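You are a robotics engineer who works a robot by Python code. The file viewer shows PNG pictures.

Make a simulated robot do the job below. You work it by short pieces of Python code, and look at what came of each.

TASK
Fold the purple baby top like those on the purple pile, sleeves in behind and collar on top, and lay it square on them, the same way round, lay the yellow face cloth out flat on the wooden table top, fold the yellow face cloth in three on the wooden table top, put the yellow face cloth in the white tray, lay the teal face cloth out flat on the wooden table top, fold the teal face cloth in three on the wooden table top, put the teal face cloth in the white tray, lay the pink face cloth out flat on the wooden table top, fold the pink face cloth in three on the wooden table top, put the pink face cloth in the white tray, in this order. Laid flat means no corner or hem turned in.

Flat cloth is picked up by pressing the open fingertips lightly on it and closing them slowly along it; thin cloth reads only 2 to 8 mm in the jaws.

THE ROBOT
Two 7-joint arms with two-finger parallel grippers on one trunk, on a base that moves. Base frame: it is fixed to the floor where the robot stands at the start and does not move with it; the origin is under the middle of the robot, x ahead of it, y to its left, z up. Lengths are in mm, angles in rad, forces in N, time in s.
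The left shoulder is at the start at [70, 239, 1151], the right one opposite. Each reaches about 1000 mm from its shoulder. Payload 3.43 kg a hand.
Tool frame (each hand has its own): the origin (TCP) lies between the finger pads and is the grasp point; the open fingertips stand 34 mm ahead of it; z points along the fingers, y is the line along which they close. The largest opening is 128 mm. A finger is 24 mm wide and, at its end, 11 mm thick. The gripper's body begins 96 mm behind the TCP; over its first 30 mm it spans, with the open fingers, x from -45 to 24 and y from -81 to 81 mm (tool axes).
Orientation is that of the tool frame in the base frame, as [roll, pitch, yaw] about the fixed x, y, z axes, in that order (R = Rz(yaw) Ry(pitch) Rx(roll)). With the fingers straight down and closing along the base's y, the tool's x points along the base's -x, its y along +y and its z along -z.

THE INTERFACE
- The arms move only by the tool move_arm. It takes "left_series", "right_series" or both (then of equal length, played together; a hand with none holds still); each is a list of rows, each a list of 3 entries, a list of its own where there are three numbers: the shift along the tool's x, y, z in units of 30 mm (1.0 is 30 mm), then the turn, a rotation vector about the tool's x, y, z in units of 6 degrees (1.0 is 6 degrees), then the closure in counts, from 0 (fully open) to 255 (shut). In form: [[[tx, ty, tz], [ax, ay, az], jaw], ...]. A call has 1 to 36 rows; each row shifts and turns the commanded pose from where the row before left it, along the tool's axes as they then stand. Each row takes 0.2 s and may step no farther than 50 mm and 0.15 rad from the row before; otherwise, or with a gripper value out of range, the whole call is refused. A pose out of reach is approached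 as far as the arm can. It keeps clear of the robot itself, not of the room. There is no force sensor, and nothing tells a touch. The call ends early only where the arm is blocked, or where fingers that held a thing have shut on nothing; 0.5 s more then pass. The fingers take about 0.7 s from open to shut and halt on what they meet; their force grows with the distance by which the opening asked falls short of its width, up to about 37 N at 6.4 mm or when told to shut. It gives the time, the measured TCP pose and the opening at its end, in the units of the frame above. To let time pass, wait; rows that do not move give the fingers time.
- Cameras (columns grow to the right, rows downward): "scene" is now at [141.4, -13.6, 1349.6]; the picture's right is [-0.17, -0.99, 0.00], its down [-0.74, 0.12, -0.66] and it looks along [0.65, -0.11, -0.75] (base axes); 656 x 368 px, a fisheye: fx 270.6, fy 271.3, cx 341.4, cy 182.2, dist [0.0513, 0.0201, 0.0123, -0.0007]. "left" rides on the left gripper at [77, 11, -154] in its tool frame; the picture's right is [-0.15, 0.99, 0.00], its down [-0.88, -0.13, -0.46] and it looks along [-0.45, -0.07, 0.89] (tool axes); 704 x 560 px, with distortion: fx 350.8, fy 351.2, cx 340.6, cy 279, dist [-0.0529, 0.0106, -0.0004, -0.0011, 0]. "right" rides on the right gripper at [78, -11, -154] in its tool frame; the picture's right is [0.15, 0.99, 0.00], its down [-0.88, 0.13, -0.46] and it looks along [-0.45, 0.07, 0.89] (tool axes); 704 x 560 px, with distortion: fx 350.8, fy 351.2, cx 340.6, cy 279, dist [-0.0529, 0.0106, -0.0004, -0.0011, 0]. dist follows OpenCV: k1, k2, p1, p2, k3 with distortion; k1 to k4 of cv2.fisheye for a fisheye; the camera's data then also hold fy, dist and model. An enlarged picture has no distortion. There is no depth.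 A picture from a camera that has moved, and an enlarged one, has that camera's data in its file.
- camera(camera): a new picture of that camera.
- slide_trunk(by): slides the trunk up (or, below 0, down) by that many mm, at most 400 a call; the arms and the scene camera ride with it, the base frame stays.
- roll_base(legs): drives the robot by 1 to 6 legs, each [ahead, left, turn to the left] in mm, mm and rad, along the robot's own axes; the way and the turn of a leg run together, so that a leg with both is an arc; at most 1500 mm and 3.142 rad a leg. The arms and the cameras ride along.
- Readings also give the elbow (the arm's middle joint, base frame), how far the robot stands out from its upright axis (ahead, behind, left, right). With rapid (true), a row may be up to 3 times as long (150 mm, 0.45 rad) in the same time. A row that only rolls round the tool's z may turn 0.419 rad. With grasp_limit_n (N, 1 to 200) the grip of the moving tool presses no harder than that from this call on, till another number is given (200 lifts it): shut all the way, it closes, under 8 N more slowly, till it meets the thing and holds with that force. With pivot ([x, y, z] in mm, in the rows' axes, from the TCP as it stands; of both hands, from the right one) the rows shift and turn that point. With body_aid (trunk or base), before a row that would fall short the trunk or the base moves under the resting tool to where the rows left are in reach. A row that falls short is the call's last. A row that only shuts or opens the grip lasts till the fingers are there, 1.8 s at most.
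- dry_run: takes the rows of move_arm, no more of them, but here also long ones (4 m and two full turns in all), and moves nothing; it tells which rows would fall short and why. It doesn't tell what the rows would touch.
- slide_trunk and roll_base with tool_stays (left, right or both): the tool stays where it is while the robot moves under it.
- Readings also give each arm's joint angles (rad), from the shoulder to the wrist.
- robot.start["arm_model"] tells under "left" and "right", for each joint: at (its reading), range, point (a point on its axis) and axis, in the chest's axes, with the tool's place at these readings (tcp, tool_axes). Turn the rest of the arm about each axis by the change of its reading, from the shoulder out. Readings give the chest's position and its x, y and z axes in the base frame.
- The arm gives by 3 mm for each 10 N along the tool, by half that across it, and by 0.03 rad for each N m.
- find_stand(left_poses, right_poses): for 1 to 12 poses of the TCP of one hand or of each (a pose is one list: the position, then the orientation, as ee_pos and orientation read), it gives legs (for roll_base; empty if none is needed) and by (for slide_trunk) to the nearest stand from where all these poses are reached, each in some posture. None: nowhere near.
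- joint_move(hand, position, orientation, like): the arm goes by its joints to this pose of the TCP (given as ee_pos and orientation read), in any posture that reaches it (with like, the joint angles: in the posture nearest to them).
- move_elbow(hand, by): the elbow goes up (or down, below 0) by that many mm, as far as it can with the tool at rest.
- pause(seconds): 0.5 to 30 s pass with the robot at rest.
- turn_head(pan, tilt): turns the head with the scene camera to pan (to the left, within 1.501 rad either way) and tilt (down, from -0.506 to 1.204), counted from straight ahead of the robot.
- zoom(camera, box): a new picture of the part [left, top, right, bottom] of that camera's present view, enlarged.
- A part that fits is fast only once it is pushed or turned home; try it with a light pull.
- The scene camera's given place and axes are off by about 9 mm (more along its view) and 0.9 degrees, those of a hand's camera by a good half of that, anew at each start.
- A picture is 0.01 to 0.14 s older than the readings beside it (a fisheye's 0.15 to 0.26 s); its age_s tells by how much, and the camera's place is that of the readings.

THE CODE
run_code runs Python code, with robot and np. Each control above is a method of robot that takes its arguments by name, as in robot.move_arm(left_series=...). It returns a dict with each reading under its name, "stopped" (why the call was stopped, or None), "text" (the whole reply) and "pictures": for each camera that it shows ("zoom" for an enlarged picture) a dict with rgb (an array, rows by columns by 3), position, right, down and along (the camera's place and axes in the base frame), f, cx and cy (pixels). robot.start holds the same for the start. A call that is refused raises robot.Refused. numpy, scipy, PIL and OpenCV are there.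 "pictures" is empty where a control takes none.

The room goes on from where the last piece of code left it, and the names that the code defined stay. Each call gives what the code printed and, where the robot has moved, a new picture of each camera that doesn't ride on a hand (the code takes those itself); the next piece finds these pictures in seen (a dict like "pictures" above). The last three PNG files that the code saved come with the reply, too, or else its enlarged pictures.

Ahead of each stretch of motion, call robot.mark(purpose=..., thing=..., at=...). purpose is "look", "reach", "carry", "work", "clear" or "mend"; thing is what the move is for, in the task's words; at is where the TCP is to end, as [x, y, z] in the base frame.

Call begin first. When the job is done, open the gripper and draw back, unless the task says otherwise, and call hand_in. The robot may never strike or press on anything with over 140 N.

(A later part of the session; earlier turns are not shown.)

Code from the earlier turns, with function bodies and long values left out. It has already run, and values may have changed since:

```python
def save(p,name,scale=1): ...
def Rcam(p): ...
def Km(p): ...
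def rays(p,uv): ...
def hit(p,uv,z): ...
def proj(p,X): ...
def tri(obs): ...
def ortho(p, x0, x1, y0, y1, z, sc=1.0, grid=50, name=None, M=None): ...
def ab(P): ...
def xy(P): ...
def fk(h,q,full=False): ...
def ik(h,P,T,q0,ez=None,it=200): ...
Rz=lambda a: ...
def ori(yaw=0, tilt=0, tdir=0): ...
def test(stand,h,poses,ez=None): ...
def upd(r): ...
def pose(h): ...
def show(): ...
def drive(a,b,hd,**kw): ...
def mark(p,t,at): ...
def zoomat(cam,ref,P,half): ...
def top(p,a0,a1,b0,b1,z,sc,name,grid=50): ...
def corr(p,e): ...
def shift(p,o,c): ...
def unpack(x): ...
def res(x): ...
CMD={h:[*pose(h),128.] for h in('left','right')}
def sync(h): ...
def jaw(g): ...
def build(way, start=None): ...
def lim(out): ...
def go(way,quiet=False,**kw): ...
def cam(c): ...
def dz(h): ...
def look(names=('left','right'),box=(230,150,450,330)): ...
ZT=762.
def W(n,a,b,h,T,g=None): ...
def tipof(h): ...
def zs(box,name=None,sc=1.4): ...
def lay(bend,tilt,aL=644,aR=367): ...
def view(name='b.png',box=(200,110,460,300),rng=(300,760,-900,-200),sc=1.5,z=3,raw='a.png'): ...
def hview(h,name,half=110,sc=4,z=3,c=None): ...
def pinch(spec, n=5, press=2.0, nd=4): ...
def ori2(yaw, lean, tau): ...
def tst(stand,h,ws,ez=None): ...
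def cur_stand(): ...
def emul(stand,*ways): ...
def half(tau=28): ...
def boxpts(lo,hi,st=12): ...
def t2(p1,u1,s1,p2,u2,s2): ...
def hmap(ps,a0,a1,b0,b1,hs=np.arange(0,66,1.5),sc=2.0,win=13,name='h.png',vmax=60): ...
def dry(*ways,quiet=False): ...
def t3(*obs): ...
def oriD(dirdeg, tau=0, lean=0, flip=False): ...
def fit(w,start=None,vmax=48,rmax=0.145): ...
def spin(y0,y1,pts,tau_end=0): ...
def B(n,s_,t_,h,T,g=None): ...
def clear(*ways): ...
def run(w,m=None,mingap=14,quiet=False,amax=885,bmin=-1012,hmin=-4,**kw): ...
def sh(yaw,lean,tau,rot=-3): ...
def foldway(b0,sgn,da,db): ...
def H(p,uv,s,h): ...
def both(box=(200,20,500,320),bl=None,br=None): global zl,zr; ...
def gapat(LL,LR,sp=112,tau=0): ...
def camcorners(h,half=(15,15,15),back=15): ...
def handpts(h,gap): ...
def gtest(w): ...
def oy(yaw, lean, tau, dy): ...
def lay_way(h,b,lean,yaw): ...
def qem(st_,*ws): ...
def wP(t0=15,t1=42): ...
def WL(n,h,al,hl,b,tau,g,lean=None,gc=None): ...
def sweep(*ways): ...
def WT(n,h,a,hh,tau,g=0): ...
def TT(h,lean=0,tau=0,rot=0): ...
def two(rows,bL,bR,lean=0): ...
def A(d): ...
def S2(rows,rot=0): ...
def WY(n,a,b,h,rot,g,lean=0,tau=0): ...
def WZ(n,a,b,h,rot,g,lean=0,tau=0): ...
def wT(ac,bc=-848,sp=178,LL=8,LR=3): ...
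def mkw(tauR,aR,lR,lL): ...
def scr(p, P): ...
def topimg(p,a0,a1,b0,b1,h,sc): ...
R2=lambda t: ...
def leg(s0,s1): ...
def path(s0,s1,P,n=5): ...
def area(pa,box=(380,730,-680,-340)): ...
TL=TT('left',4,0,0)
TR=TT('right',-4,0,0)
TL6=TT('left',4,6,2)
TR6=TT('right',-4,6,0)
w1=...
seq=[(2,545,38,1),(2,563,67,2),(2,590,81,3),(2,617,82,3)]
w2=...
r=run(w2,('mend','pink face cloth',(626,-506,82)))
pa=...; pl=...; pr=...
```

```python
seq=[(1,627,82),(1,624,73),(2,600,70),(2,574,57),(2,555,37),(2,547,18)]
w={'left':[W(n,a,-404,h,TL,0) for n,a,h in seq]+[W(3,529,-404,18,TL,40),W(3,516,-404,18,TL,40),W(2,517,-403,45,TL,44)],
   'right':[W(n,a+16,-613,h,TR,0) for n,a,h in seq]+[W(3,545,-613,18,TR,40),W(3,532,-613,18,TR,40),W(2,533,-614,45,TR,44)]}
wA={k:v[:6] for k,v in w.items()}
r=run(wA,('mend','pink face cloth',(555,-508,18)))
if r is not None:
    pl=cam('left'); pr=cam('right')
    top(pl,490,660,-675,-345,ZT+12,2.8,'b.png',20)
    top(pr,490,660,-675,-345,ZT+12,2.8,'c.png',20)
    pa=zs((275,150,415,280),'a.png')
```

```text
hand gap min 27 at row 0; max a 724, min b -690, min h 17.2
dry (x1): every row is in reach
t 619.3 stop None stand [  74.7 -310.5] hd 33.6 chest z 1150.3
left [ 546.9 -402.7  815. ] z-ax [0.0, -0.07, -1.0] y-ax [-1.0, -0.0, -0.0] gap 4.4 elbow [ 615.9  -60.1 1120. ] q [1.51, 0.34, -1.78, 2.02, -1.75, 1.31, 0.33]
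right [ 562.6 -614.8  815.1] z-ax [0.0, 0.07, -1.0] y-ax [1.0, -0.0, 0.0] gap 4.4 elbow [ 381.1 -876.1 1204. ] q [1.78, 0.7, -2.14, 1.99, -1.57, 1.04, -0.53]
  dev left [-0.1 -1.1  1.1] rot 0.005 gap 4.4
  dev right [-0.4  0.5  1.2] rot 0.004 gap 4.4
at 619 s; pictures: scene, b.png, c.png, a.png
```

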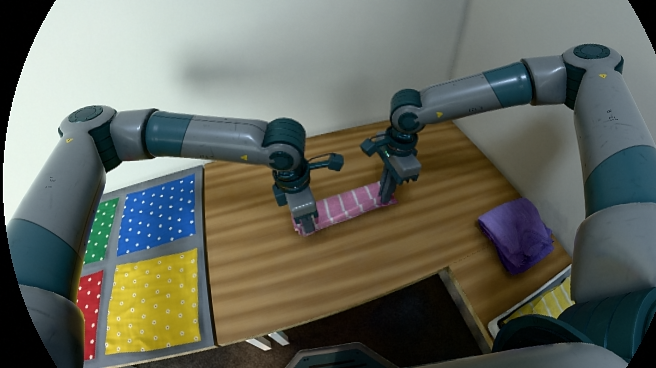

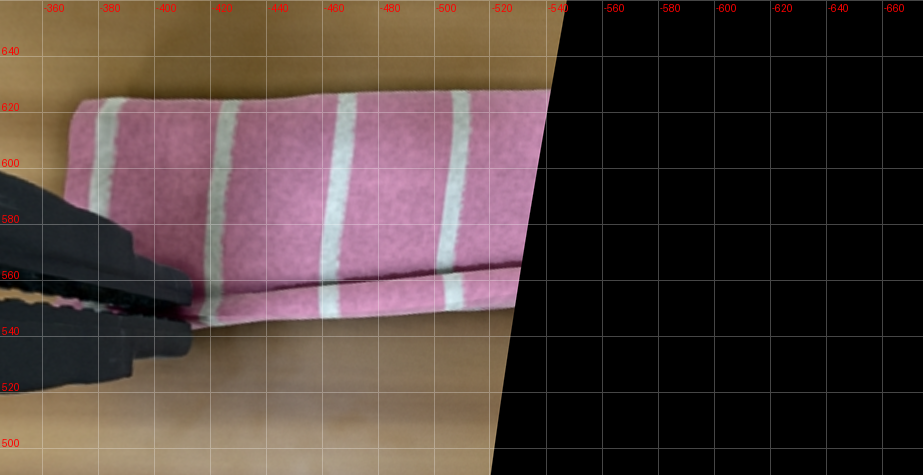

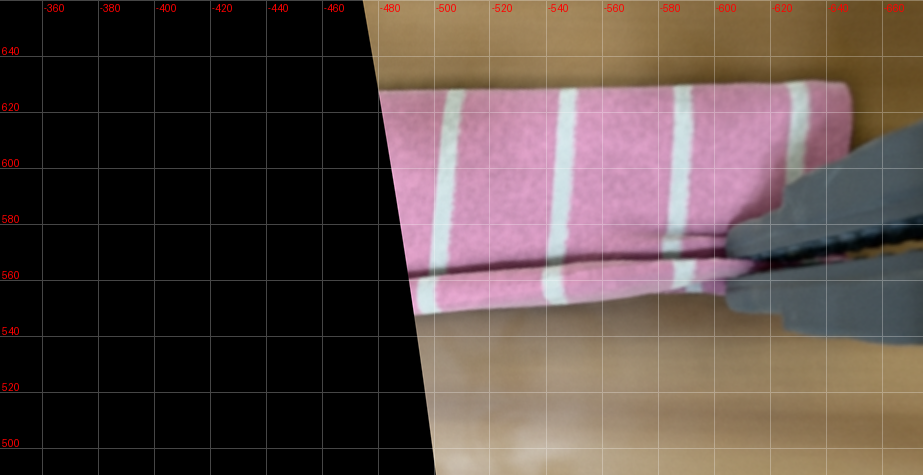

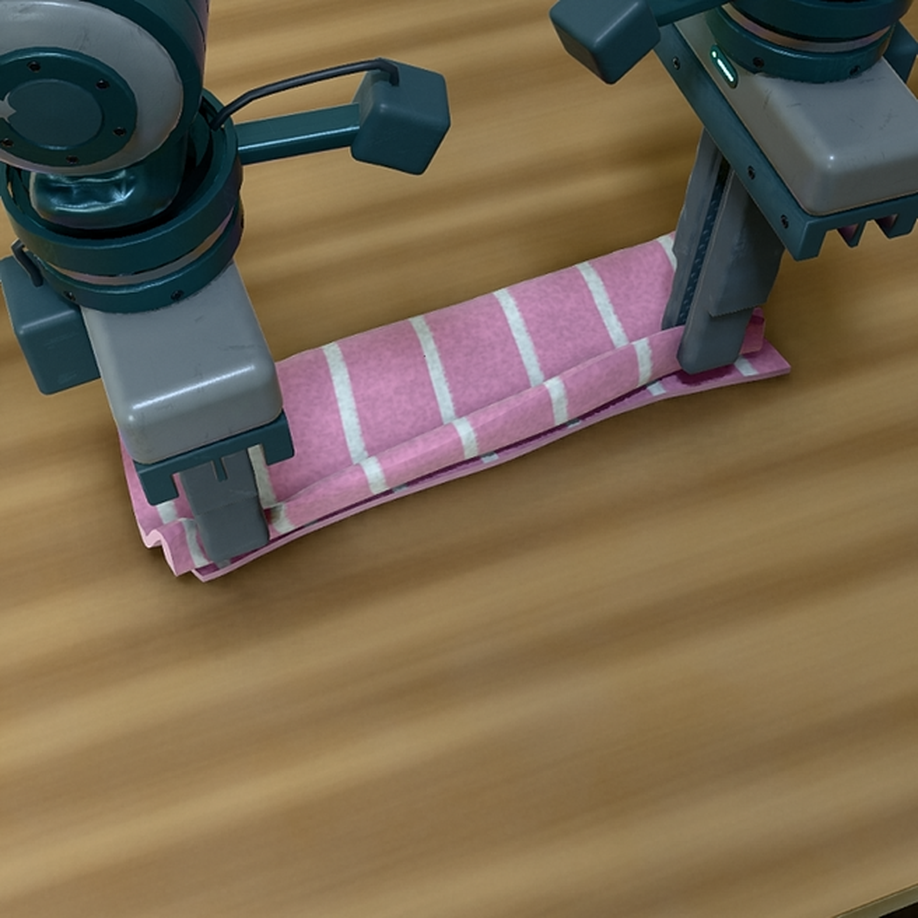

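```python
w={'left':[W(3,529,-404,18,TL,40),W(3,515,-404,18,TL,40),W(2,516,-403,45,TL,44),WY(16,580,-399,100,0,48,3,0)],
   'right':[W(3,545,-613,18,TR,40),W(3,530,-613,18,TR,40),W(2,531,-614,45,TR,44),WZ(16,588,-617,100,0,48,-3,0)]}
r=run(w,('clear','pink face cloth',(584,-508,100)))
if r is not None:
    robot.pause(seconds=1.0)
    pa=zs((275,150,415,280),'a.png')
    pl=cam('left'); pr=cam('right')
    top(pl,490,660,-675,-345,ZT+12,2.8,'b.png',20)
    top(pr,490,660,-675,-345,ZT+12,2.8,'c.png',20)
```

```text
hand gap min 28 at row 6; max a 694, min b -720, min h 17.2
dry (x1): every row is in reach
t 624.7 stop None stand [  74.7 -310.5] hd 33.6 chest z 1150.6
left [ 578.7 -397.3  896.2] z-ax [-0.0, -0.05, -1.0] y-ax [-0.0, 1.0, -0.05] gap 47.3 elbow [ 615.2  -50.9 1180. ] q [1.65, 0.36, -1.72, 1.96, -1.56, 1.38, -1.35]
right [ 586.7 -618.5  897. ] z-ax [-0.0, 0.06, -1.0] y-ax [-0.0, -1.0, -0.06] gap 47.3 elbow [ 376.2 -864.1 1265. ] q [1.95, 0.67, -2.15, 1.94, -1.36, 1.11, 0.94]
  dev left [-1.3 -0.   0.2] rot 0.005 gap 47.3
  dev right [-1.3  0.3  1. ] rot 0.004 gap 47.3
at 626 s; pictures: scene, a.png, b.png, c.png
```

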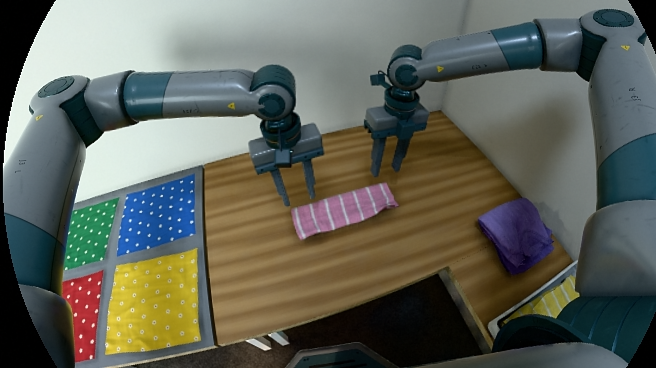

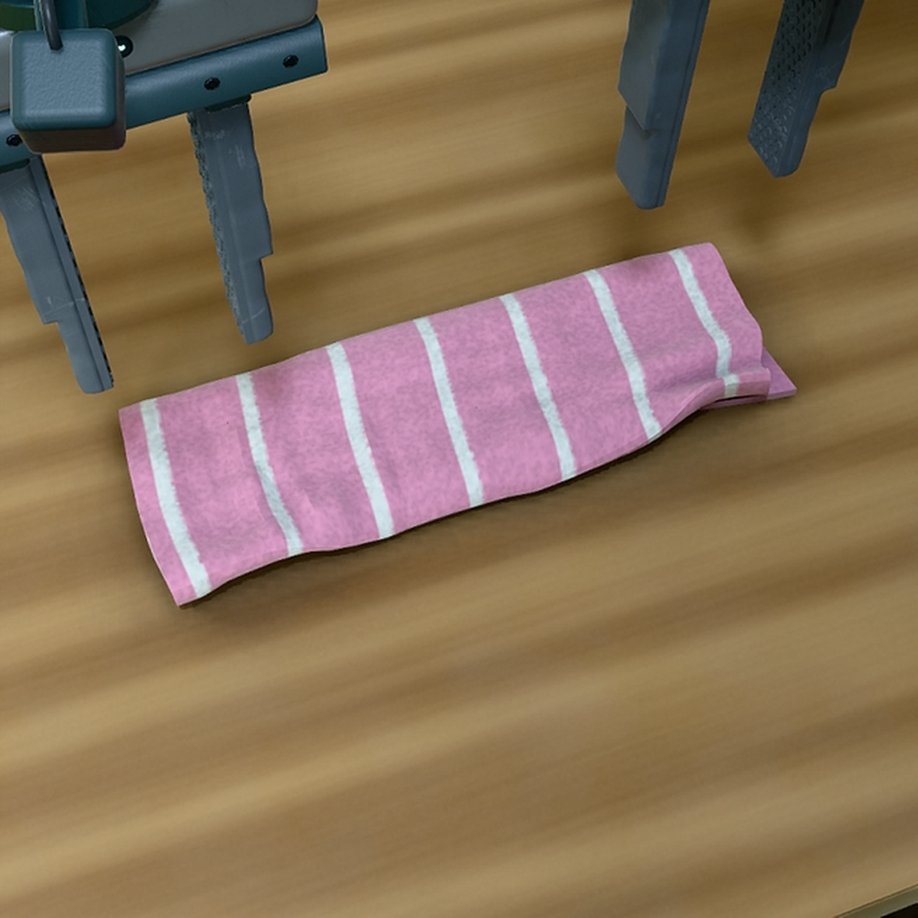

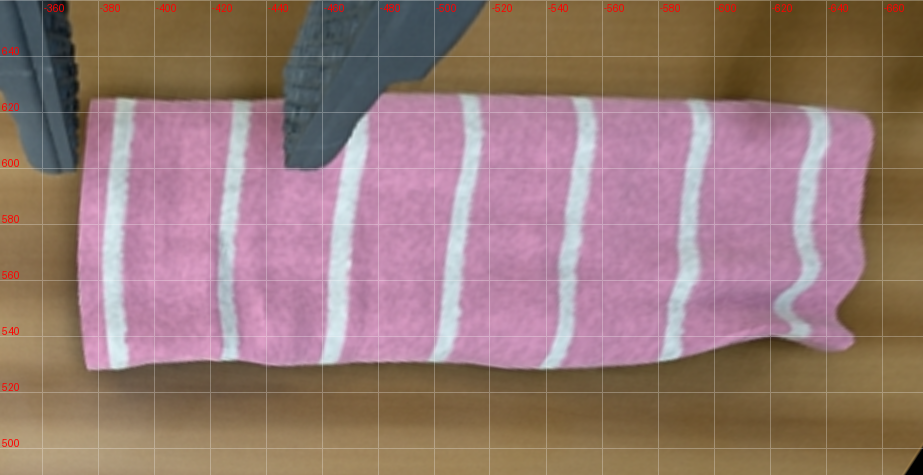

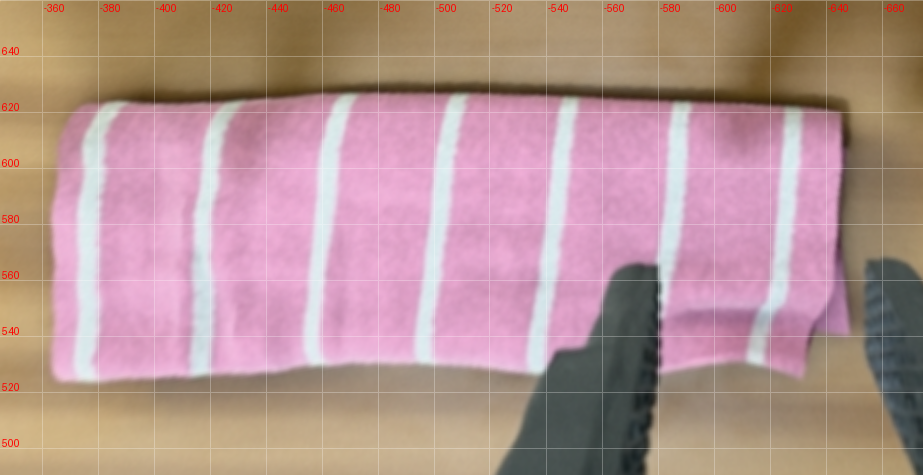

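```python
p1=zs((368,178,408,218),'a.png')
zl=robot.zoom(camera='left',box=[30,130,190,290])['pictures']['zoom']; save(zl,'b.png')
zr=robot.zoom(camera='right',box=[270,130,410,290])['pictures']['zoom']; save(zr,'c.png')
```

```text
at 626 s; pictures: a.png, b.png, c.png
```

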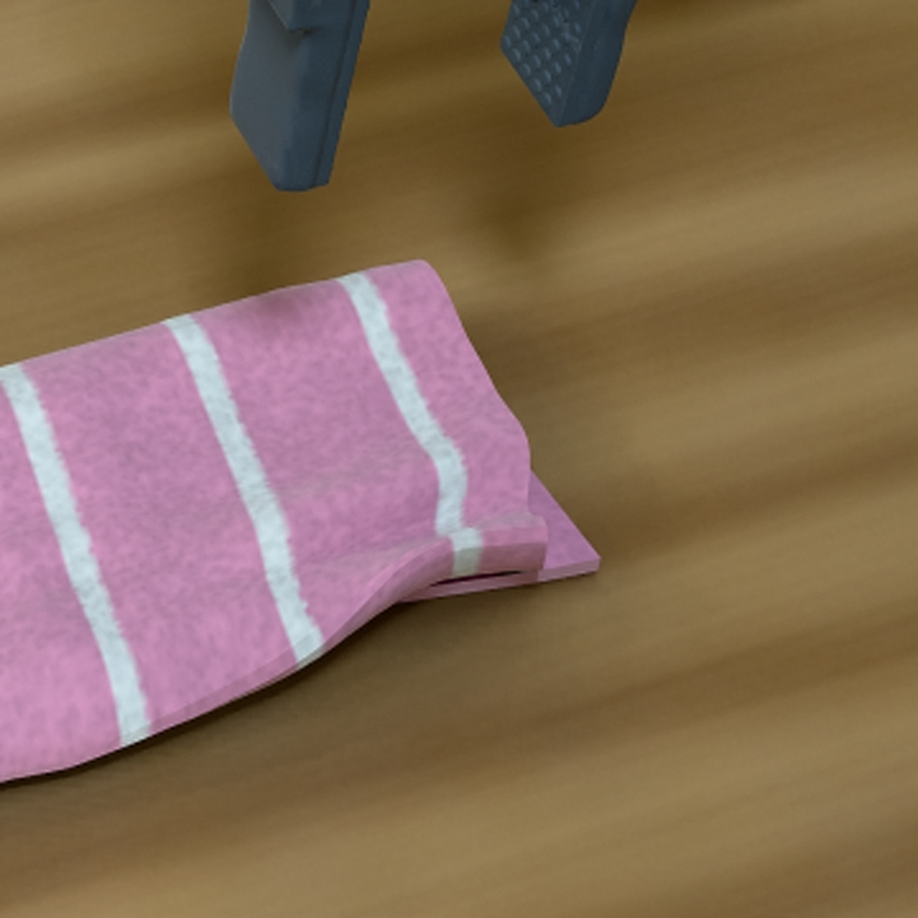

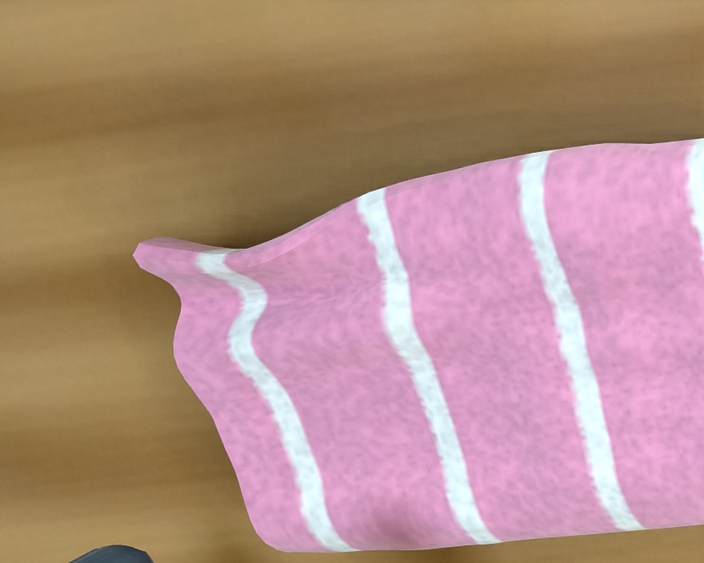

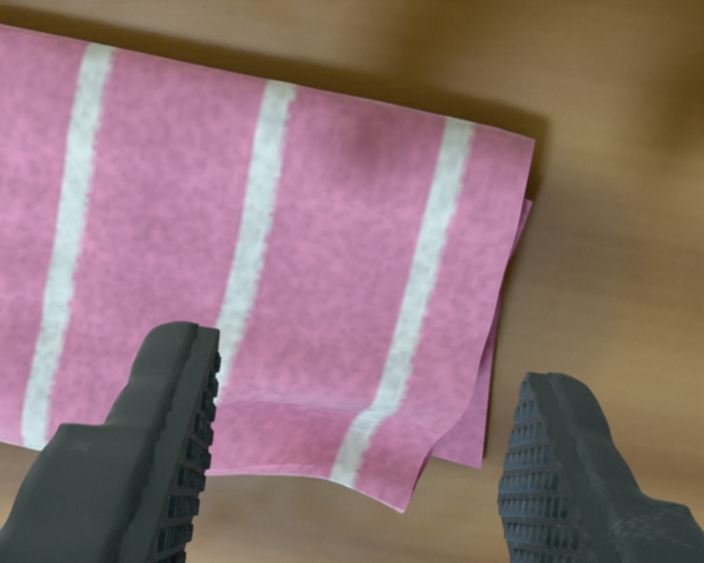

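```python
w={'right':[WZ(4,549,-600,42,0,48,-1),WZ(2,545,-598,22,0,48,-1),WZ(2,539,-598,6.5,0,48,-1),WZ(2,539,-598,6.5,0,48,-1),WZ(2,541,-599,35,0,48,-1),WZ(3,578,-608,75,0,48,-3)]}
r=run(w,('work','pink face cloth',(539,-598,6)))
if r is not None:
    robot.pause(seconds=1.0)
    pa=zs((275,150,415,280),'a.png')
    pl=cam('left'); pr=cam('right')
    top(pl,490,660,-675,-345,ZT+12,2.8,'b.png',20)
    top(pr,490,660,-675,-345,ZT+12,2.8,'c.png',20)
```

```text
hand gap min 48 at row 12; max a 694, min b -708, min h 5.9
dry (x1): every row is in reach
t 629.3 stop None stand [  74.7 -310.5] hd 33.6 chest z 1151.2
left [ 578.6 -397.4  896.5] z-ax [-0.0, -0.05, -1.0] y-ax [-0.0, 1.0, -0.05] gap 47.3 elbow [ 615.2  -50.9 1180. ] q [1.65, 0.36, -1.72, 1.96, -1.56, 1.38, -1.35]
right [ 577.4 -609.2  872.7] z-ax [-0.0, 0.05, -1.0] y-ax [0.0, -1.0, -0.05] gap 47.3 elbow [ 381.8 -866.9 1241. ] q [1.88, 0.67, -2.11, 1.97, -1.45, 1.12, 1.0]
  dev right [-0.6  0.5  1.7] rot 0.002 gap 47.3
at 630 s; pictures: scene, a.png, b.png, c.png
```

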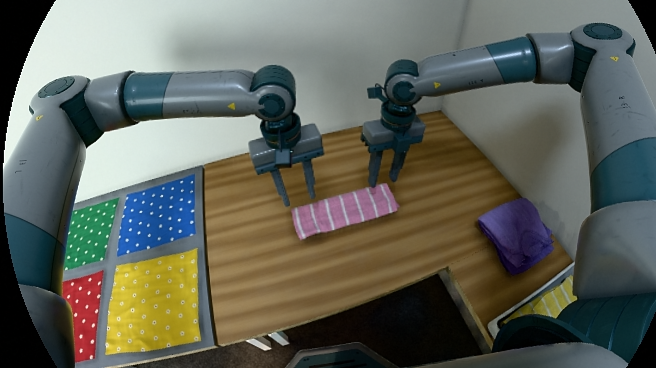

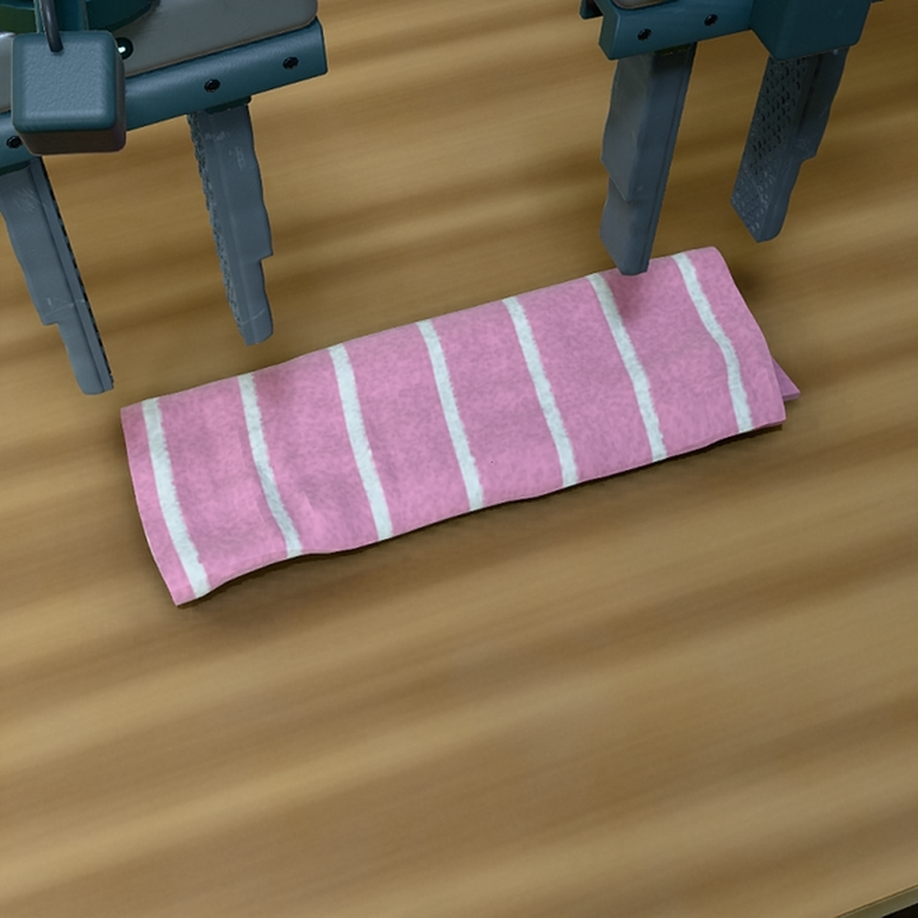

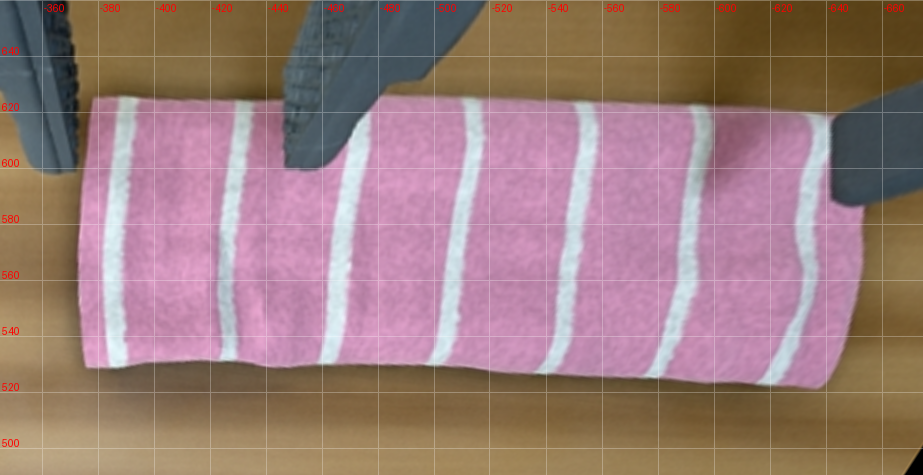

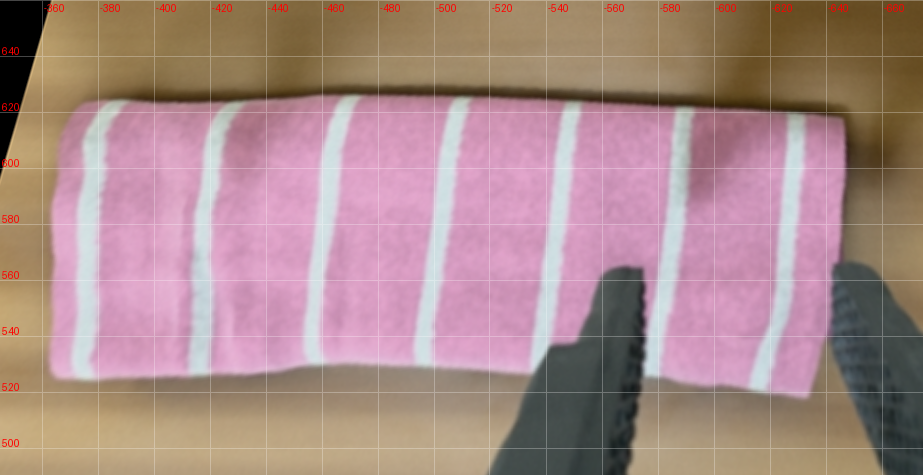

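```python
w1={'left':[WY(3,575,-411,38,0,48,3),WY(2,575,-413,14,0,48,3),WY(2,575,-413,3.2,0,48,3),WY(1,575,-413,3.2,0,48,3),WY(6,575,-425,3.2,0,0,3)],
    'right':[WZ(3,571,-609,38,0,48,-3),WZ(2,570,-608,14,0,48,-3),WZ(2,570,-608,3.2,0,48,-3),WZ(1,570,-608,3.2,0,48,-3),WZ(6,570,-596,3.2,0,0,-3)]}
w2={'left':[WY(2,573,-423,30,0,0,3),WY(6,490,-400,135,0,0,3)],'right':[WZ(2,569,-599,30,0,0,-3),WZ(6,490,-581,135,0,0,-3)]}
r=run(w1,('reach','pink face cloth',(572,-510,3)))
if r is not None and min(r['left_finger_gap'],r['right_finger_gap'])>7.5:
    r=run(w2,('carry','pink face cloth',(490,-490,135)))
pl=cam('left'); pr=cam('right'); save(pl,'b.png'); save(pr,'c.png')
pa=zs((275,140,425,280),'a.png')
```

```text
hand gap min 23 at row 14; max a 684, min b -700, min h 1.4
dry (x1): every row is in reach
t 633.9 stop None stand [  74.7 -310.5] hd 33.6 chest z 1150.3
left [ 573.8 -422.8  803.6] z-ax [0.0, -0.05, -1.0] y-ax [0.01, 1.0, -0.05] gap 9.9 elbow [ 617.3  -85.6 1122. ] q [1.52, 0.28, -1.81, 1.88, -1.72, 1.3, -1.33]
right [ 569.5 -598.2  803.8] z-ax [0.01, 0.05, -1.0] y-ax [-0.0, -1.0, -0.05] gap 9.7 elbow [ 401.6 -855.6 1203. ] q [1.77, 0.63, -2.16, 1.97, -1.59, 1.03, 1.1]
  dev left [-1.2  0.4  4.4] rot 0.008 gap 9.9
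  dev right [-0.5 -0.4  4.6] rot 0.010 gap 9.7
hand gap min 23 at row 0; max a 676, min b -690, min h 2.6
dry (x1): every row is in reach
t 636.1 stop None stand [  74.7 -310.5] hd 33.6 chest z 1147.8
left [ 488.5 -398.7  931.5] z-ax [0.0, -0.05, -1.0] y-ax [0.0, 1.0, -0.05] gap 9.5 elbow [ 613.8  -75.  1210. ] q [1.73, 0.31, -1.67, 2.19, -1.51, 1.4, -1.08]
right [ 488.  -582.4  932.9] z-ax [0.01, 0.05, -1.0] y-ax [-0.0, -1.0, -0.05] gap 9.5 elbow [ 345.7 -881.7 1282. ] q [2.03, 0.74, -2.07, 2.27, -1.42, 1.17, 1.23]
  dev left [-1.5 -0.4  0.5] rot 0.005 gap 9.5
  dev right [-2.   0.4  1.9] rot 0.005 gap 9.5
at 636 s; pictures: scene, b.png, c.png, a.png
```

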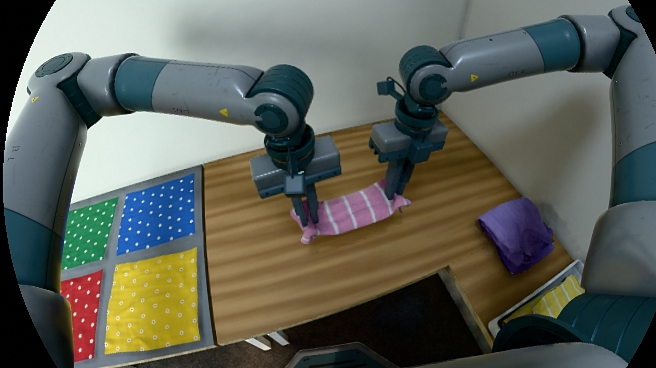

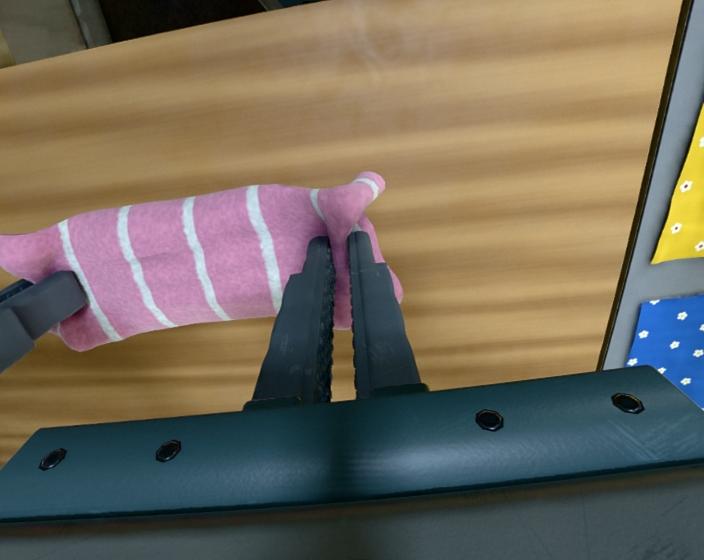

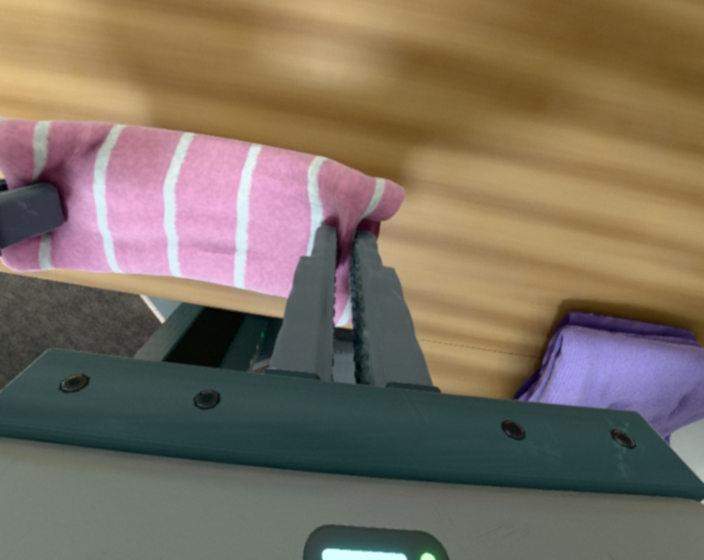

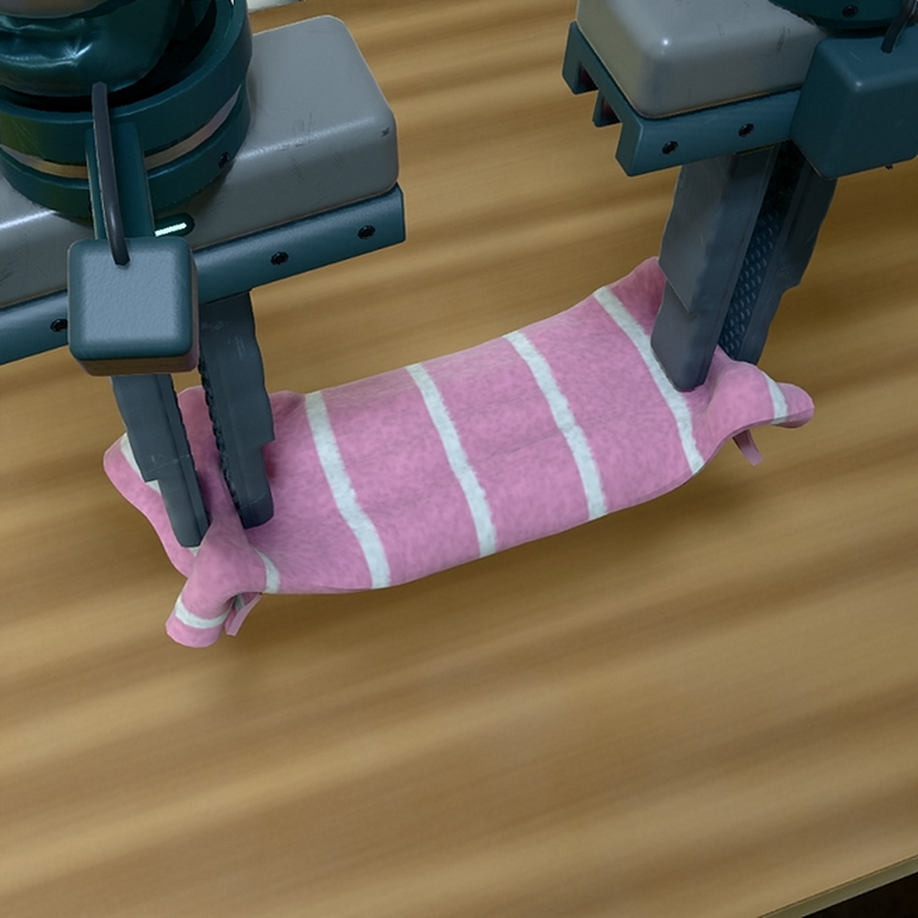

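```python
sl=-26
wt={'left':[WY(6,150,-640,138,-20,0,3),WY(7,sl,-738,100,0,0,3),WY(3,sl,-742,55,0,0,3),WY(4,sl,-758,14,0,0,3)],
   'right':[WZ(6,89,-809,138,-20,0,-3),WZ(7,sl,-919,100,0,0,-3),WZ(3,sl,-923,55,0,0,-3),WZ(4,sl,-930,14,0,0,-3)]}
st=cur_stand(); tgt=(10,-210,-17)
print(qem(tgt+(1150,),wt))
P=np.array([[346,-882],[488,-582],[488,-399],[614,-75]])
print([np.round(x).tolist() for x in path(st,tgt,P,5)])
```

```text
OK
[[[346.0, -882.0], [488.0, -582.0], [488.0, -399.0], [614.0, -75.0]], [[190.0, -908.0], [394.0, -647.0], [434.0, -468.0], [628.0, -180.0]], [[32.0, -900.0], [289.0, -690.0], [367.0, -524.0], [619.0, -285.0]], [[-120.0, -857.0], [176.0, -708.0], [289.0, -564.0], [587.0, -386.0]], [[-259.0, -782.0], [63.0, -702.0], [204.0, -585.0], [534.0, -477.0]]]
at 636 s; pictures: scene
```

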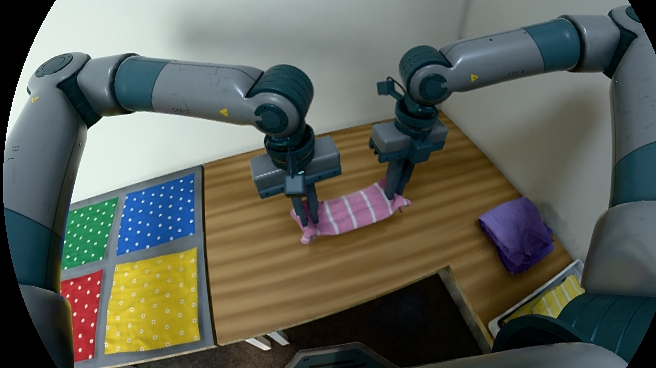

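```python
mark('carry','pink face cloth',(134,-644,135))
r=drive(10,-210,-17)
sync('left'); sync('right'); print(CMD['left'][2],CMD['right'][2]); show()
pl=cam('left'); pr=cam('right'); save(pl,'b.png'); save(pr,'c.png')
pa=zs((470,100,640,290),'a.png')
```

```text
0 0
t 639.1 stop None stand [  10.  -210.6] hd -17.1 chest z 1147.9
left [ 201.8 -588.5  931.5] z-ax [-0.04, -0.04, -1.0] y-ax [0.78, 0.63, -0.06] gap 8.8 elbow [ 533.2 -480.8 1209. ] q [1.72, 0.31, -1.67, 2.19, -1.51, 1.39, -1.07]
right [  59.  -704.1  932.2] z-ax [0.04, 0.03, -1.0] y-ax [-0.77, -0.63, -0.05] gap 8.8 elbow [-263.  -782.1 1281. ] q [2.02, 0.74, -2.07, 2.27, -1.41, 1.17, 1.22]
at 639 s; pictures: scene, b.png, c.png, a.png
```

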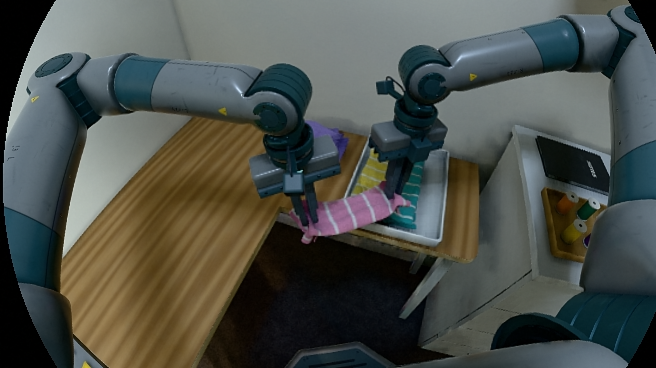

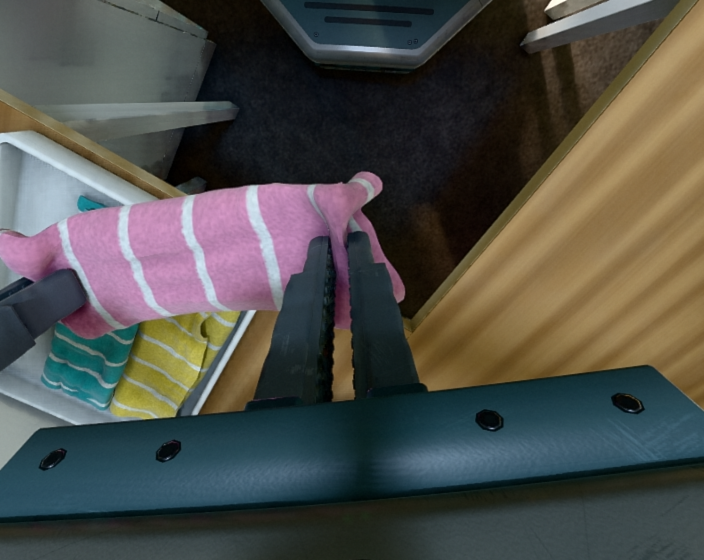

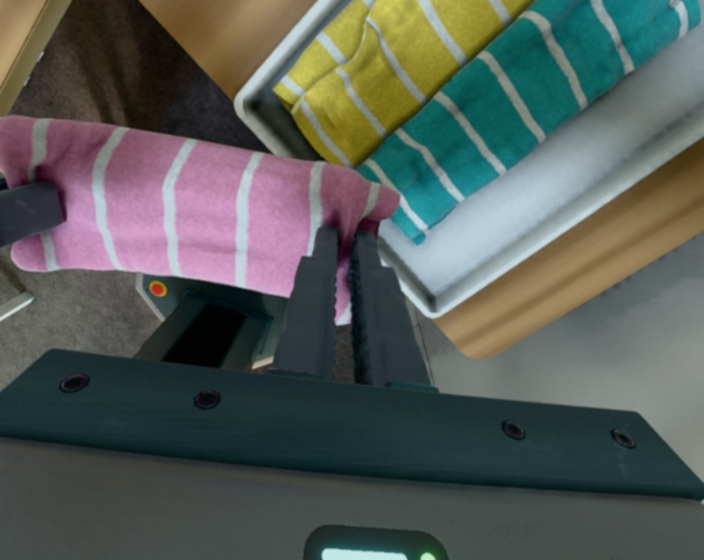

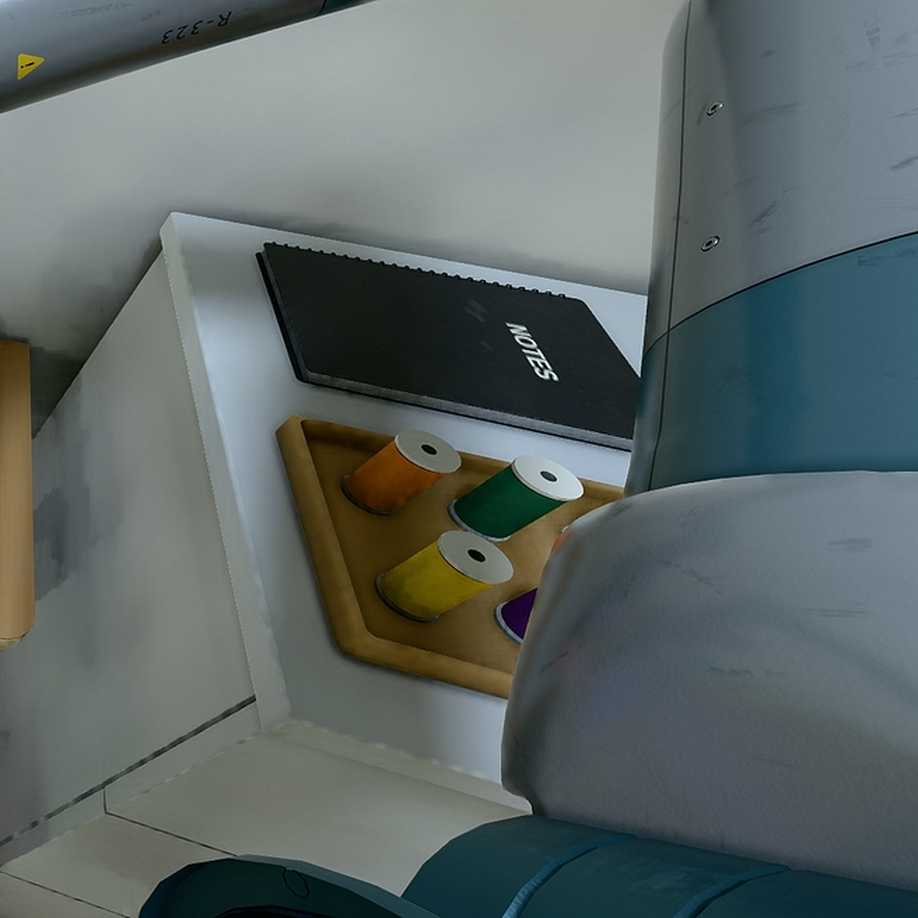

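```python
for uv in [(430,228),(462,201),(543,141),(631,72),(697,24)]: print('teal edge',H(pr,uv,1,14))
for uv in [(437,310),(520,254),(600,200),(690,140)]: print('rim inner',H(pr,uv,1,35))
for uv in [(432,293),(520,235),(620,160)]: print('floor edge',H(pr,uv,1,6))
print('strip at R: far',H(pr,(325,157),1,135),H(pr,(255,146),1,125),'near',H(pr,(240,288),1,125), 'L',H(pl,(252,185),1,125),H(pl,(275,314),1,125))
print(tipof('left'),tipof('right'))
top(pr,-110,200,-1030,-670,ZT+20,2.4,'c.png',20)
```

```text
teal edge [ -11. -738.]
teal edge [ -10. -774.]
teal edge [ -12. -853.]
teal edge [ -12. -930.]
teal edge [ -14. -979.]
rim inner [ -74. -696.]
rim inner [ -75. -785.]
rim inner [ -76. -860.]
rim inner [ -78. -933.]
floor edge [ -72. -698.]
floor edge [ -76. -798.]
floor edge [ -73. -899.]
strip at R: far [ 103. -729.] [ 133. -703.] near [  80. -627.] L [ 139. -587.] [ 188. -658.]
[ 200.3 -589.7  135.6] [  60.5 -703.   136.3]
at 639 s; pictures: c.png
```

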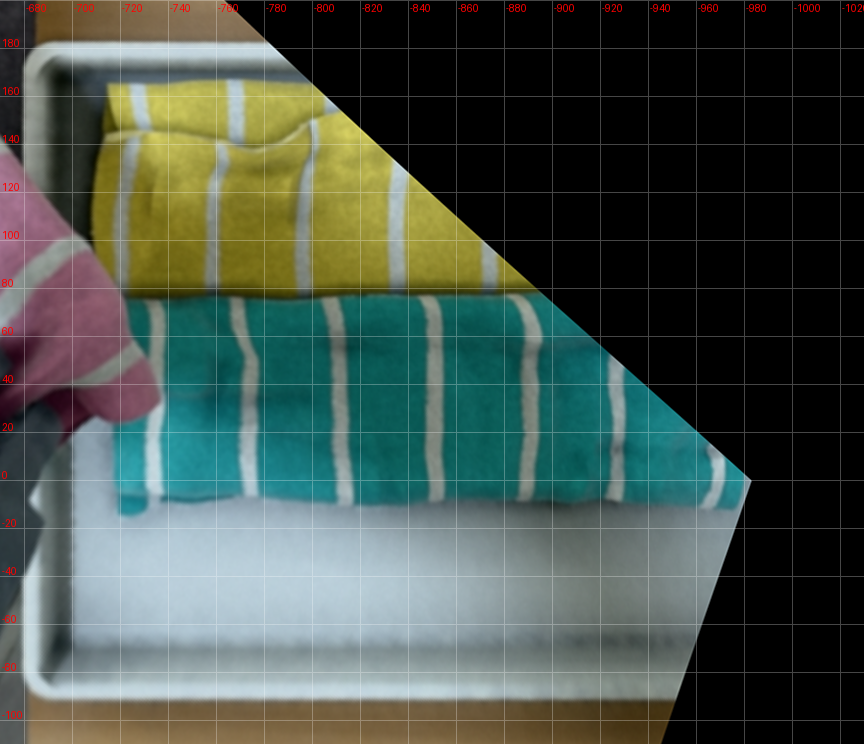

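```python
sl=-23
w={'left':[WY(7,110,-665,138,-22,0,3),WY(8,sl,-745,100,0,0,3),WY(3,sl,-747,50,0,0,3),WY(3,sl,-757,22,0,0,3),WY(2,sl,-758,15,0,0,3)],
   'right':[WZ(7,42,-833,138,-22,0,-3),WZ(8,sl,-926,100,0,0,-3),WZ(3,sl,-929,50,0,0,-3),WZ(3,sl,-930,23,0,0,-3),WZ(2,sl,-927,15,0,0,-3)]}
wA={k:v[:2] for k,v in w.items()}; wB={k:v[2:] for k,v in w.items()}
print(dry(wA,wB))
r=run(wA,('carry','pink face cloth',(sl,-836,100)),bmin=-1030)
if r is not None:
    pl=cam('left'); pr=cam('right'); save(pl,'b.png'); save(pr,'c.png')
    pa=zs((345,130,465,255),'a.png')
```

```text
dry (x1): every row is in reach
True
hand gap min 30 at row 3; max a 300, min b -1017, min h 99.4
dry (x1): every row is in reach
t 642.8 stop None stand [  10.  -210.5] hd -17.1 chest z 1148.8
left [ -22.6 -743.9  895.9] z-ax [-0.0, -0.05, -1.0] y-ax [-0.0, 1.0, -0.05] gap 8.8 elbow [ 283.5 -589.  1182. ] q [1.66, -0.34, -1.71, 1.41, -1.51, 1.4, -0.32]
right [ -22.6 -927.3  895.6] z-ax [0.0, 0.05, -1.0] y-ax [-0.0, -1.0, -0.05] gap 8.4 elbow [-314.  -783.5 1219. ] q [1.86, 0.88, -2.05, 1.66, -1.36, 1.32, -0.38]
  dev left [ 0.4 -0.7 -0.1] rot 0.004 gap 8.8
  dev right [ 0.4  0.5 -0.4] rot 0.007 gap 8.4
at 643 s; pictures: scene, b.png, c.png, a.png
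```

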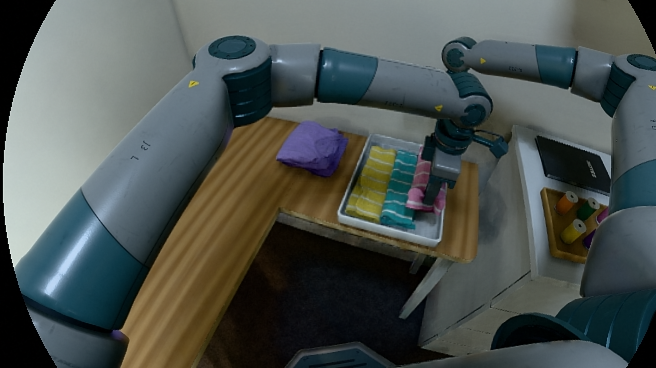

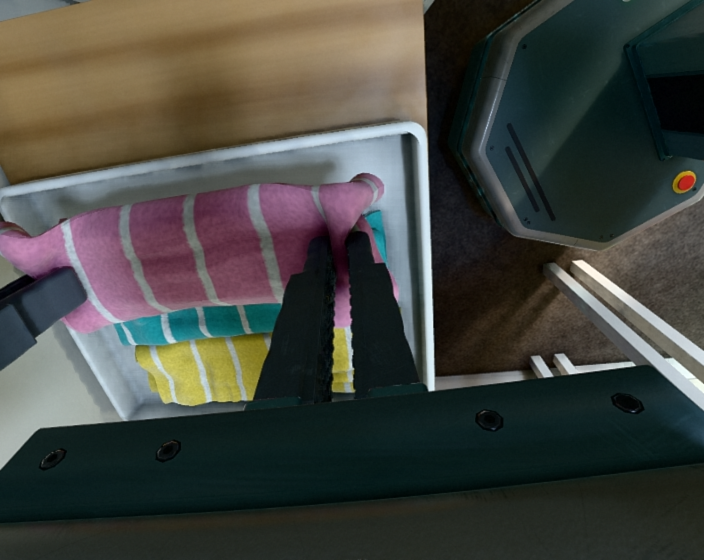

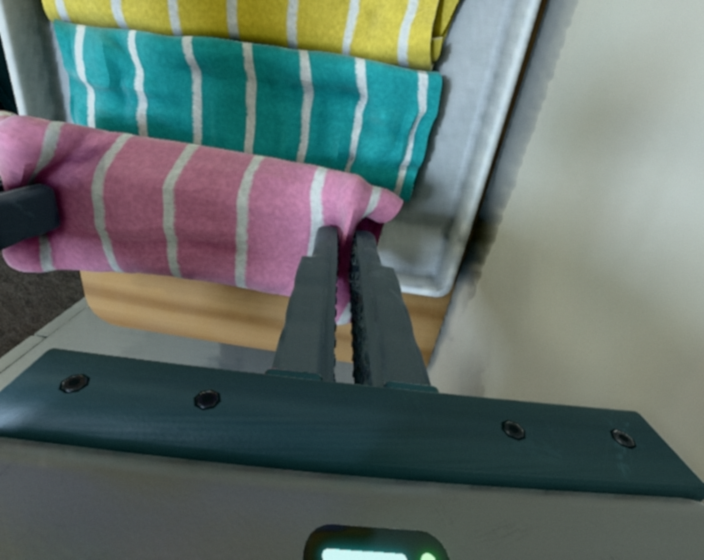

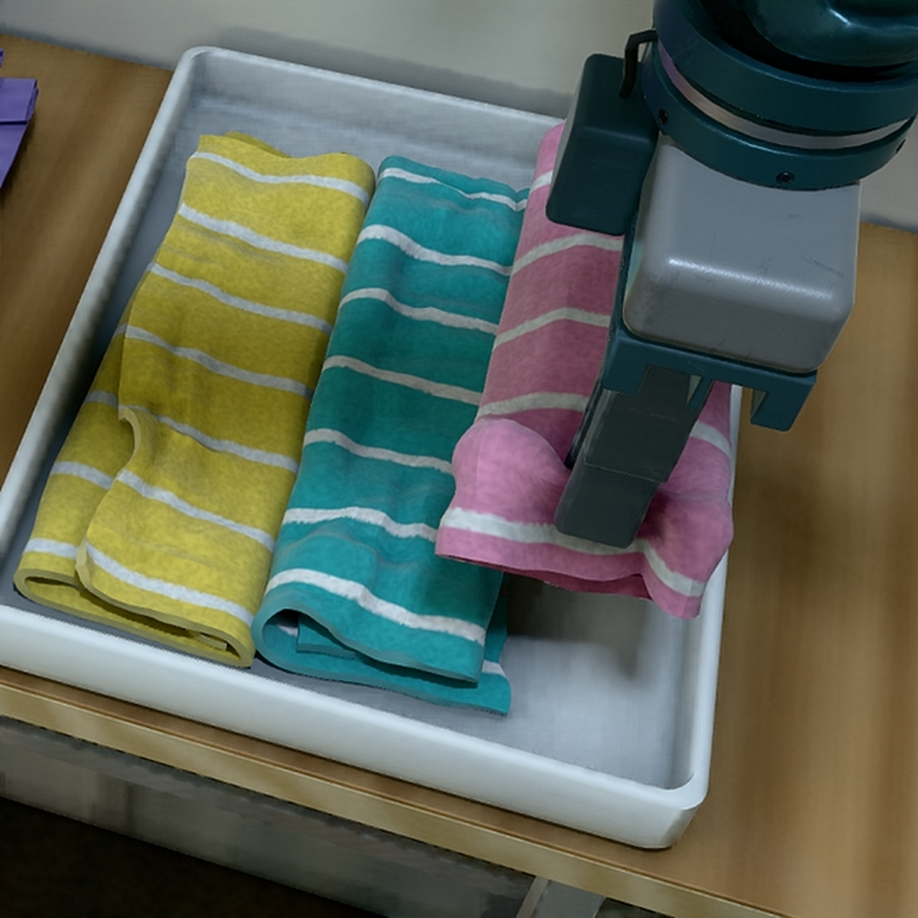

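```python
print(t3((pl,(253,185),1),(pr,(112,271),1)),t3((pl,(188,198),1),(pr,(174,276),1)),t3((pl,(124,206),1),(pr,(240,287),1)))
print(t3((pl,(370,173),1),(pr,(15,268),1)),t3((pl,(380,200),1),(pa,(690,615),1.4)),t3((pl,(398,298),1),(pa,(437,555),1.4)))
print(H(pl,(300,146),1,35),H(pl,(100,177),1,35),H(pl,(420,250),1,35))
```

```text
(array([ -64.3, -785.3,  101.4]), [2.4, 2.4]) (array([ -62.4, -824.3,   99. ]), [2.1, 2.1]) (array([ -63.9, -865.4,   96.8]), [1.2, 1.2])
(array([ -65.7, -725.3,  109.3]), [0.3, 0.3]) (array([ -51.7, -719.2,   97. ]), [3.9, 3.9]) (array([  21.8, -717.4,   89.5]), [3.4, 3.4])
[ -76. -770.] [ -77. -922.] [  10. -693.]
at 643 s; pictures: none, as the robot has not moved
```

```python
wB={'left':[WY(3,sl,-744,48,0,0,3),WY(3,sl,-757,22,0,0,3),WY(2,sl,-758,15.5,0,0,3)],
   'right':[WZ(3,sl,-926,56,0,0,-3),WZ(3,sl,-932,29,0,0,-3),WZ(2,sl,-927,15.5,0,0,-3)]}
r=run(wB,('carry','pink face cloth',(sl,-842,15)),bmin=-1030)
if r is not None:
    pl=cam('left'); pr=cam('right'); save(pl,'b.png'); save(pr,'c.png')
    pa=zs((345,130,465,255),'a.png')
```

```text
hand gap min 21 at row 8; max a 83, min b -1023, min h 14.9
dry (x1): every row is in reach
t 648.0 stop None stand [  10.  -210.5] hd -17.1 chest z 1148.9
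left [ -23.7 -755.8  815. ] z-ax [-0.0, -0.05, -1.0] y-ax [-0.0, 1.0, -0.05] gap 8.8 elbow [ 270.1 -589.7 1130. ] q [1.54, -0.37, -1.82, 1.31, -1.58, 1.32, -0.36]
right [ -22.6 -929.7  814.1] z-ax [0.0, 0.04, -1.0] y-ax [0.0, -1.0, -0.04] gap 8.4 elbow [-301.3 -791.9 1181. ] q [1.73, 0.86, -2.09, 1.62, -1.44, 1.18, -0.39]
  dev left [-0.7  0.4  3.5] rot 0.005 gap 8.8
  dev right [ 0.4 -0.9  2.6] rot 0.009 gap 8.4
at 648 s; pictures: scene, b.png, c.png, a.png
```

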